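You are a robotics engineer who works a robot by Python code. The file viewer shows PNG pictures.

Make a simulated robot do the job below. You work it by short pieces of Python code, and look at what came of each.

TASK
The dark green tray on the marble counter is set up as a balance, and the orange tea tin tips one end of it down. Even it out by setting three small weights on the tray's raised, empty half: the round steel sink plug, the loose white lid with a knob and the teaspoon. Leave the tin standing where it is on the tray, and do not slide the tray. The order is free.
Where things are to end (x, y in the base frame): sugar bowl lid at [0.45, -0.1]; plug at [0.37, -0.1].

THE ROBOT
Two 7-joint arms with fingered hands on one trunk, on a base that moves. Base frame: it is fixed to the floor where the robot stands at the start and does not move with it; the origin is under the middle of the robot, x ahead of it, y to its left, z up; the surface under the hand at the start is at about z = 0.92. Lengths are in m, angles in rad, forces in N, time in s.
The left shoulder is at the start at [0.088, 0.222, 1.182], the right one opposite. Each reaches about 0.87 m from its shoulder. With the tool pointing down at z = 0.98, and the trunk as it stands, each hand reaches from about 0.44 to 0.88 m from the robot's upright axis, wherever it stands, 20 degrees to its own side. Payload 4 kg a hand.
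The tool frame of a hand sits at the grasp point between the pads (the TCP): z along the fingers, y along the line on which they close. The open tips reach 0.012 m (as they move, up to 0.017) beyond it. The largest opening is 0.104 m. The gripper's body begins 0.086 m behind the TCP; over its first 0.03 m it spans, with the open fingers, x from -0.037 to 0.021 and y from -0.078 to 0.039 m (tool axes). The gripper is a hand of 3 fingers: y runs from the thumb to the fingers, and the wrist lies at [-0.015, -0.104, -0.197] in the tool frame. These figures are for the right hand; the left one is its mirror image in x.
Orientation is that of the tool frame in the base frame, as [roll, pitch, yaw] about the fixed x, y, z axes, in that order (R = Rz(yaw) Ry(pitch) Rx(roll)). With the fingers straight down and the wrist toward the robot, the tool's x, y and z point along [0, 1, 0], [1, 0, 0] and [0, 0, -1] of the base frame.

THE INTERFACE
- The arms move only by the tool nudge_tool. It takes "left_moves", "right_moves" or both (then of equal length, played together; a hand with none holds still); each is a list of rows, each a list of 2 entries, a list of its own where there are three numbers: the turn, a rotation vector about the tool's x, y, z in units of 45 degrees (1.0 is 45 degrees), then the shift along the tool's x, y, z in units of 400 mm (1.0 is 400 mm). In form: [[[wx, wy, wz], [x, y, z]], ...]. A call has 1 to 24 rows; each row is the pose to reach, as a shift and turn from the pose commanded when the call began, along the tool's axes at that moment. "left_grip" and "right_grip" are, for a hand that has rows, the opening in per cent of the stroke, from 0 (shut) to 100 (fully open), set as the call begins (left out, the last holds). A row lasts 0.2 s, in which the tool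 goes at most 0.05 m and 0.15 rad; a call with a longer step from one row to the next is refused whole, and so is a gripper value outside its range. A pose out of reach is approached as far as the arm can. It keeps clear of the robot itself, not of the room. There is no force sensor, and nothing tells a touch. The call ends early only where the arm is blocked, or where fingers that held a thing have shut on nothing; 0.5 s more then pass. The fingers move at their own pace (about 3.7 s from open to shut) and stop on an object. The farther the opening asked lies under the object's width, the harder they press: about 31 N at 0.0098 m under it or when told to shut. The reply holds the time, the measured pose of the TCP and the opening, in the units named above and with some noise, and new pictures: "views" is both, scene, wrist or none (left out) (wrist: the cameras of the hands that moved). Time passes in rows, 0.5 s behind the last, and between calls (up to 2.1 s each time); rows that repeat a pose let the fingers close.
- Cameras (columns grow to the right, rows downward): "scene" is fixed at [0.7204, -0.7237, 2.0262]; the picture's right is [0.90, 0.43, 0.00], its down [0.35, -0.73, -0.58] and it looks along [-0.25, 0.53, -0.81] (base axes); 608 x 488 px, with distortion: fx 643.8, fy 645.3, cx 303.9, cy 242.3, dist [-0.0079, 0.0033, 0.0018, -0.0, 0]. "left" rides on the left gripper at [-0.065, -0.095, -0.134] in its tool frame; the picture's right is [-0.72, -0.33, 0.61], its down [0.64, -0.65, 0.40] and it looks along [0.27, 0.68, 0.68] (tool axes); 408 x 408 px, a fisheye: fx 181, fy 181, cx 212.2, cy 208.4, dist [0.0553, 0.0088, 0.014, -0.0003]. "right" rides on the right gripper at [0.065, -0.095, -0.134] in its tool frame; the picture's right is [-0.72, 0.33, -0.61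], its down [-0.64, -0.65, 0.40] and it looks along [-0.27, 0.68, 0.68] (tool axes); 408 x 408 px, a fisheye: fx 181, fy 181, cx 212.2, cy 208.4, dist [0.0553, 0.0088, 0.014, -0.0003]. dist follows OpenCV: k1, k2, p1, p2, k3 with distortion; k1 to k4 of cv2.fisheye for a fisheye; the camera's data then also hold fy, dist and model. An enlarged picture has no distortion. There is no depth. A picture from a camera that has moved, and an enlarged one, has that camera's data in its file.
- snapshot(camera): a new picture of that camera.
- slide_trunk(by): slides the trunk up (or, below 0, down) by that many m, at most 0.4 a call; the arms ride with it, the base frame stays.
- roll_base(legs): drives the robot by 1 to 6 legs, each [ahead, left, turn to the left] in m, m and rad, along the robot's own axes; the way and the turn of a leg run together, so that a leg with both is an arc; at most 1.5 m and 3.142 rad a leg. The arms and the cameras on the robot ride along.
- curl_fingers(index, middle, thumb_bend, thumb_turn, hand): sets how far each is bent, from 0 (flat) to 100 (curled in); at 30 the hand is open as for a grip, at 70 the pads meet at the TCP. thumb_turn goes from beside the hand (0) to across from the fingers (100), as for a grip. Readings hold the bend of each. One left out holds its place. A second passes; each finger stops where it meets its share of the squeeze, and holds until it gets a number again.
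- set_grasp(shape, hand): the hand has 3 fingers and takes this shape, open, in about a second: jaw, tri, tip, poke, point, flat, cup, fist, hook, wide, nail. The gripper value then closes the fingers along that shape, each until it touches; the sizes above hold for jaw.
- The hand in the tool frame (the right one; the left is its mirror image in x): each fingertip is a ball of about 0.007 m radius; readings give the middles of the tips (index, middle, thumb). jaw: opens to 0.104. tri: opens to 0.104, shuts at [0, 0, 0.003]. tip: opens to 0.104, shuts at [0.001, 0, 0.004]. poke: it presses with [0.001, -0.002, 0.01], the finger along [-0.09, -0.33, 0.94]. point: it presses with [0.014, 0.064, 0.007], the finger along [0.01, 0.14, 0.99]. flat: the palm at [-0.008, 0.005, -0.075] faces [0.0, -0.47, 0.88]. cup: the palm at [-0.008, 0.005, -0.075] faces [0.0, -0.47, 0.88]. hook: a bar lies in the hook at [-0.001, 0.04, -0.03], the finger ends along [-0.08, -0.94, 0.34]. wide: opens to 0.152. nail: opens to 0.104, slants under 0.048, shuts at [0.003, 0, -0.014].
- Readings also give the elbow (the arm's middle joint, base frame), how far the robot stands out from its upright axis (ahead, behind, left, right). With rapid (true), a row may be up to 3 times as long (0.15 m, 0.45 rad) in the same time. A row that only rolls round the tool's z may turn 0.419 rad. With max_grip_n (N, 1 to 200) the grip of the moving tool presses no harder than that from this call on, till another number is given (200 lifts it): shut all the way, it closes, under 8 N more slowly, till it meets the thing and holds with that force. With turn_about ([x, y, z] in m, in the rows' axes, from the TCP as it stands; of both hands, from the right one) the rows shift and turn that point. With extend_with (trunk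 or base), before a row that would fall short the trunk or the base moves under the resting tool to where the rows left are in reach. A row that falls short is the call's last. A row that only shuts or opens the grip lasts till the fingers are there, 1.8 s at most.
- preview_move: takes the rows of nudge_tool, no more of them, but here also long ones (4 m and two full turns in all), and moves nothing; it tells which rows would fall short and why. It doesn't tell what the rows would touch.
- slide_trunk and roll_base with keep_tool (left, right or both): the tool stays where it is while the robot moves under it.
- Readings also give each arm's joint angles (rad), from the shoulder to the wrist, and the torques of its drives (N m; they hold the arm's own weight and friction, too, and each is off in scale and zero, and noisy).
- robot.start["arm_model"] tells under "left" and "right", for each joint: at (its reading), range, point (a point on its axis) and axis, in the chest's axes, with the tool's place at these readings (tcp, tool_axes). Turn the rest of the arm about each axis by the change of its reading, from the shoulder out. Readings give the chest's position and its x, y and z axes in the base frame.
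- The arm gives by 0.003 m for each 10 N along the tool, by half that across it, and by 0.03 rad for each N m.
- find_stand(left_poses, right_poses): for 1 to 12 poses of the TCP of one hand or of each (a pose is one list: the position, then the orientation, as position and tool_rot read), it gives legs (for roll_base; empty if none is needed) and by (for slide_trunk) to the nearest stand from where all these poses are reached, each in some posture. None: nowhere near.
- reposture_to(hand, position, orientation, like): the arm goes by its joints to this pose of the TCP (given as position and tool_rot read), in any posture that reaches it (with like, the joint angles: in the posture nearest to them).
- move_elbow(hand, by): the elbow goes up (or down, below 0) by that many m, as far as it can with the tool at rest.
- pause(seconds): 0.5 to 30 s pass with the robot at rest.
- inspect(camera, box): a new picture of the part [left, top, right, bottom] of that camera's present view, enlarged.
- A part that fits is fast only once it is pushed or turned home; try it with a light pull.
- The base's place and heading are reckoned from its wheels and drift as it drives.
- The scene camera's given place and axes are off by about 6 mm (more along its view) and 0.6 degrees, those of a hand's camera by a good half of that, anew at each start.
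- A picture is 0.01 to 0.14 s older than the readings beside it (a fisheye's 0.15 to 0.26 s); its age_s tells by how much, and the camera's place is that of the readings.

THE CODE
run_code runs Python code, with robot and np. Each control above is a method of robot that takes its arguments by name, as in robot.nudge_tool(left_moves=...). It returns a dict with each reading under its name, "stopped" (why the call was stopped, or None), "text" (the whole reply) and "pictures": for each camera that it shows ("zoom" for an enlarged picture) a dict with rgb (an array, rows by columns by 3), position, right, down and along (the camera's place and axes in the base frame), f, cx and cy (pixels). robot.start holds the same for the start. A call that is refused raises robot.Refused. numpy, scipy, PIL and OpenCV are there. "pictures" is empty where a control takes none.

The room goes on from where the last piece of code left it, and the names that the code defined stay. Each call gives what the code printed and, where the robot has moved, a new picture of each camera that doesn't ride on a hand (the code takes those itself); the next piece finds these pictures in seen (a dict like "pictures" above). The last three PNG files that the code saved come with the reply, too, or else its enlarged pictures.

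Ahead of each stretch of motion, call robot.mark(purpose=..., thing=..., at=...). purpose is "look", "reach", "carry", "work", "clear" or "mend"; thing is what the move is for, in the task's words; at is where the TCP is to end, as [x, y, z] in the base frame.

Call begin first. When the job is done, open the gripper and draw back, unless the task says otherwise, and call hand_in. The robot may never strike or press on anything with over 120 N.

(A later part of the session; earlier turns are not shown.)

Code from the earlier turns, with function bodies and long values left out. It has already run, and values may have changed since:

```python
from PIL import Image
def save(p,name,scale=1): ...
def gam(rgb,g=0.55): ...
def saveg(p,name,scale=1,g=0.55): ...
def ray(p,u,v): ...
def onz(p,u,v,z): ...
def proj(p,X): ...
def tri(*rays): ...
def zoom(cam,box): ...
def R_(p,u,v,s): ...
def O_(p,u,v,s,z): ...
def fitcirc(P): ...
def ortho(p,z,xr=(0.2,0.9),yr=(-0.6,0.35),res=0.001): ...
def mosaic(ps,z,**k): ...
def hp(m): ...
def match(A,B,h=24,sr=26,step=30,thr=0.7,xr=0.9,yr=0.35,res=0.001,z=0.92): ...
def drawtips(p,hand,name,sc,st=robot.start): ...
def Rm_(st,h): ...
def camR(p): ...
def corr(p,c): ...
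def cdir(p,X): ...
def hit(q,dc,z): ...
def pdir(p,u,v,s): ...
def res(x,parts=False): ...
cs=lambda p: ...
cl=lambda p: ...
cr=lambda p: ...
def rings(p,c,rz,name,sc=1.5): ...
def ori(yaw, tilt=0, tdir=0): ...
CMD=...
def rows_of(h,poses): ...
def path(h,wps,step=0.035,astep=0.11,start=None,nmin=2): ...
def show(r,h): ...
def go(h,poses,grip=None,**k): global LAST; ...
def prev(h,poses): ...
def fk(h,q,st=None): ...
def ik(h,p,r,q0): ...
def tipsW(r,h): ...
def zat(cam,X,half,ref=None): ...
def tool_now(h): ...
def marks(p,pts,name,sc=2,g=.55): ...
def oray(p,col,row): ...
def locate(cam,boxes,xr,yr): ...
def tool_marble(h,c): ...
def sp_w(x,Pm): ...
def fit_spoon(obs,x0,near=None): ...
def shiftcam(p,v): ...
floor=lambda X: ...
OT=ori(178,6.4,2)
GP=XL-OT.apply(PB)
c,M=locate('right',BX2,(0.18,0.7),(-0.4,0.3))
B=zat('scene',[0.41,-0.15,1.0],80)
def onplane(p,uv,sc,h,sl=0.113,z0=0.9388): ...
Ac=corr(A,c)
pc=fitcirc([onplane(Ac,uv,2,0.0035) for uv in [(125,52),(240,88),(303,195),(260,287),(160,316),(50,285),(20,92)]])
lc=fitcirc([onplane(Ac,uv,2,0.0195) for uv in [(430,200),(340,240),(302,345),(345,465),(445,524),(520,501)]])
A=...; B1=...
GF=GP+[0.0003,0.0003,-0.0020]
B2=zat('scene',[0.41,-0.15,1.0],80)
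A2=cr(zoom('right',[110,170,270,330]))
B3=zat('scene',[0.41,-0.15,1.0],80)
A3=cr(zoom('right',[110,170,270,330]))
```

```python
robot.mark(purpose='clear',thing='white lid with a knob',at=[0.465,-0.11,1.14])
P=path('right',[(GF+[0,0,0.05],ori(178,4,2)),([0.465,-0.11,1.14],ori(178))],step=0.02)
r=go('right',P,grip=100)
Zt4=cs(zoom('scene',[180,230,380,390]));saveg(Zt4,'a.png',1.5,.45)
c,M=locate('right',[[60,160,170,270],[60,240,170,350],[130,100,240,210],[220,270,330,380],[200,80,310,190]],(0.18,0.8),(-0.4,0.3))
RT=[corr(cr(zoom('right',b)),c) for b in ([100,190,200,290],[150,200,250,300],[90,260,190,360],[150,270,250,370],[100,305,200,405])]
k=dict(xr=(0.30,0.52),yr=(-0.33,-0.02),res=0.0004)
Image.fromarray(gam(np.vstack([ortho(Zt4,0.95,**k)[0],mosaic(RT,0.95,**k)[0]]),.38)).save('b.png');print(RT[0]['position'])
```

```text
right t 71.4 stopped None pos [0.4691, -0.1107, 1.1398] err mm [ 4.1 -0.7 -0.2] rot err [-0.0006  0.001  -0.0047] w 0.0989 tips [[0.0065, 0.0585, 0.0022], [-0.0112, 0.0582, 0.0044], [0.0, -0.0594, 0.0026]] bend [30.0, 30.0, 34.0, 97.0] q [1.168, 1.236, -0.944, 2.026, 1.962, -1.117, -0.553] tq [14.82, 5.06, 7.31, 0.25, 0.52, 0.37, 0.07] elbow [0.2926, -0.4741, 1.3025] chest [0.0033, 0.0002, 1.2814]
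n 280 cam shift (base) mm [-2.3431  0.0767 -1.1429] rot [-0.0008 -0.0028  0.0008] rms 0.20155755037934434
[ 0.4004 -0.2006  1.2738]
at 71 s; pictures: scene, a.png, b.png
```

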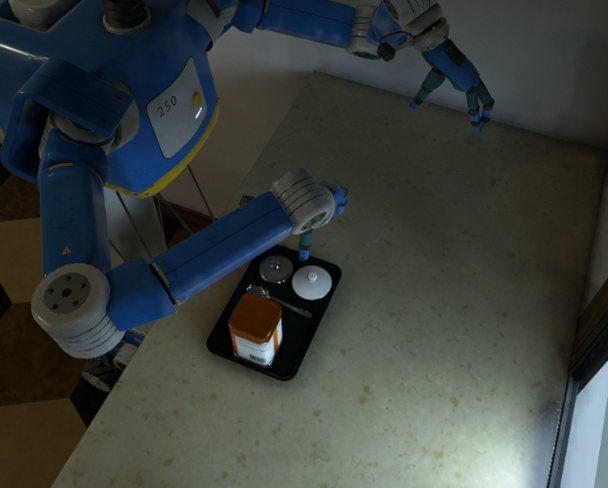

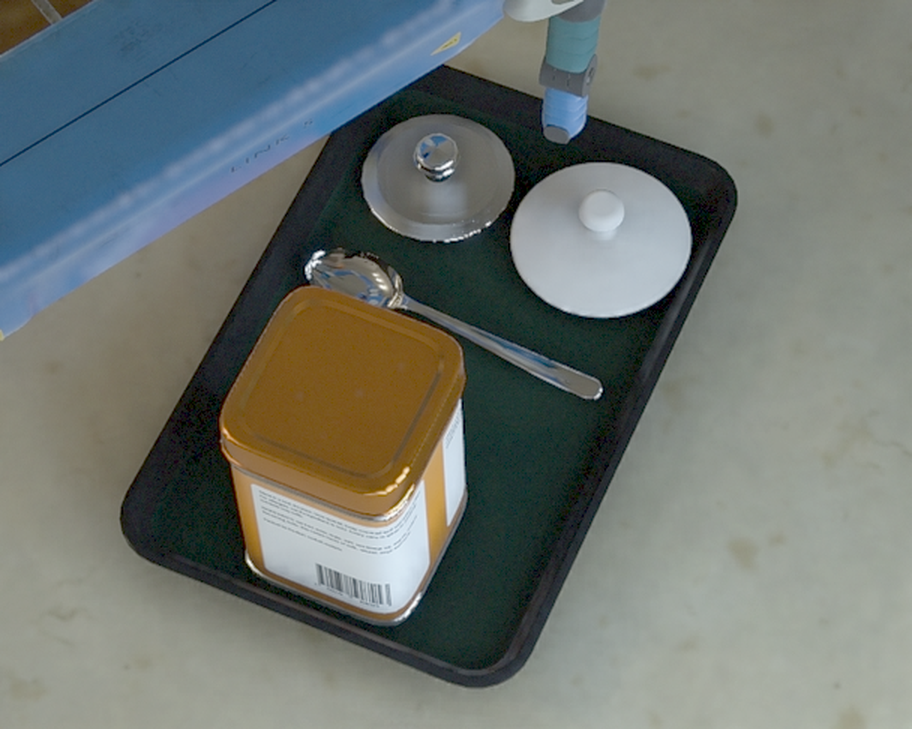

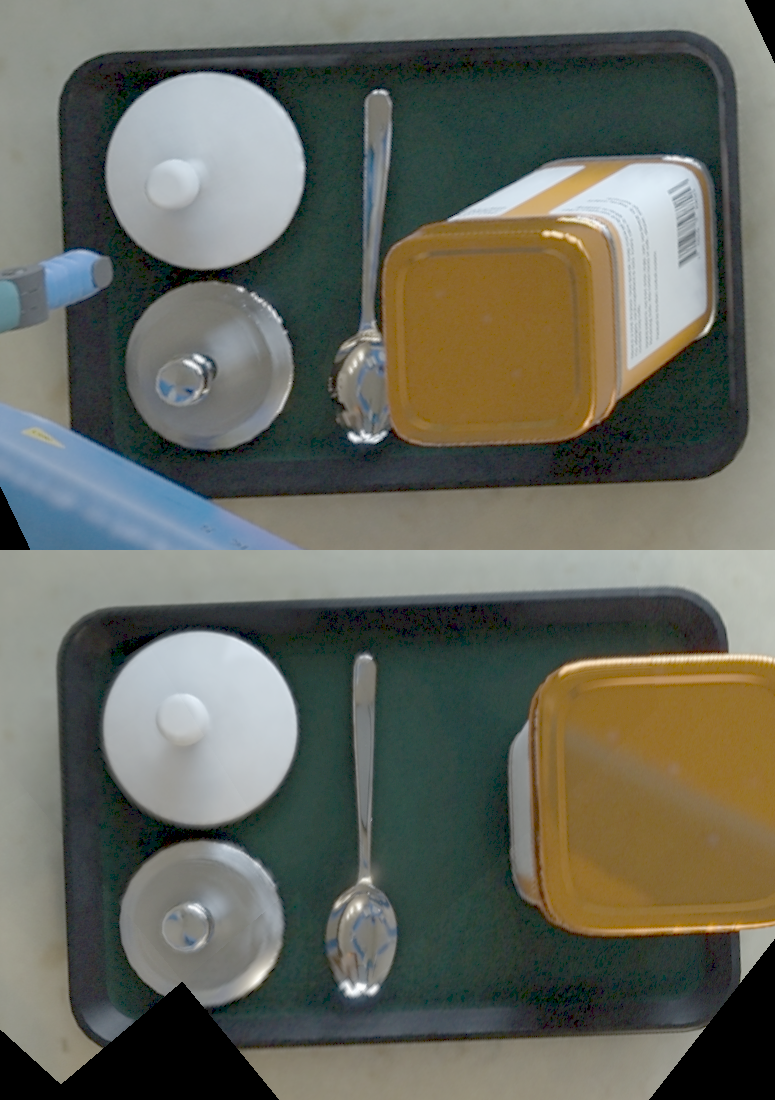

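Request:
hand_in()

```text
Handed in.
```

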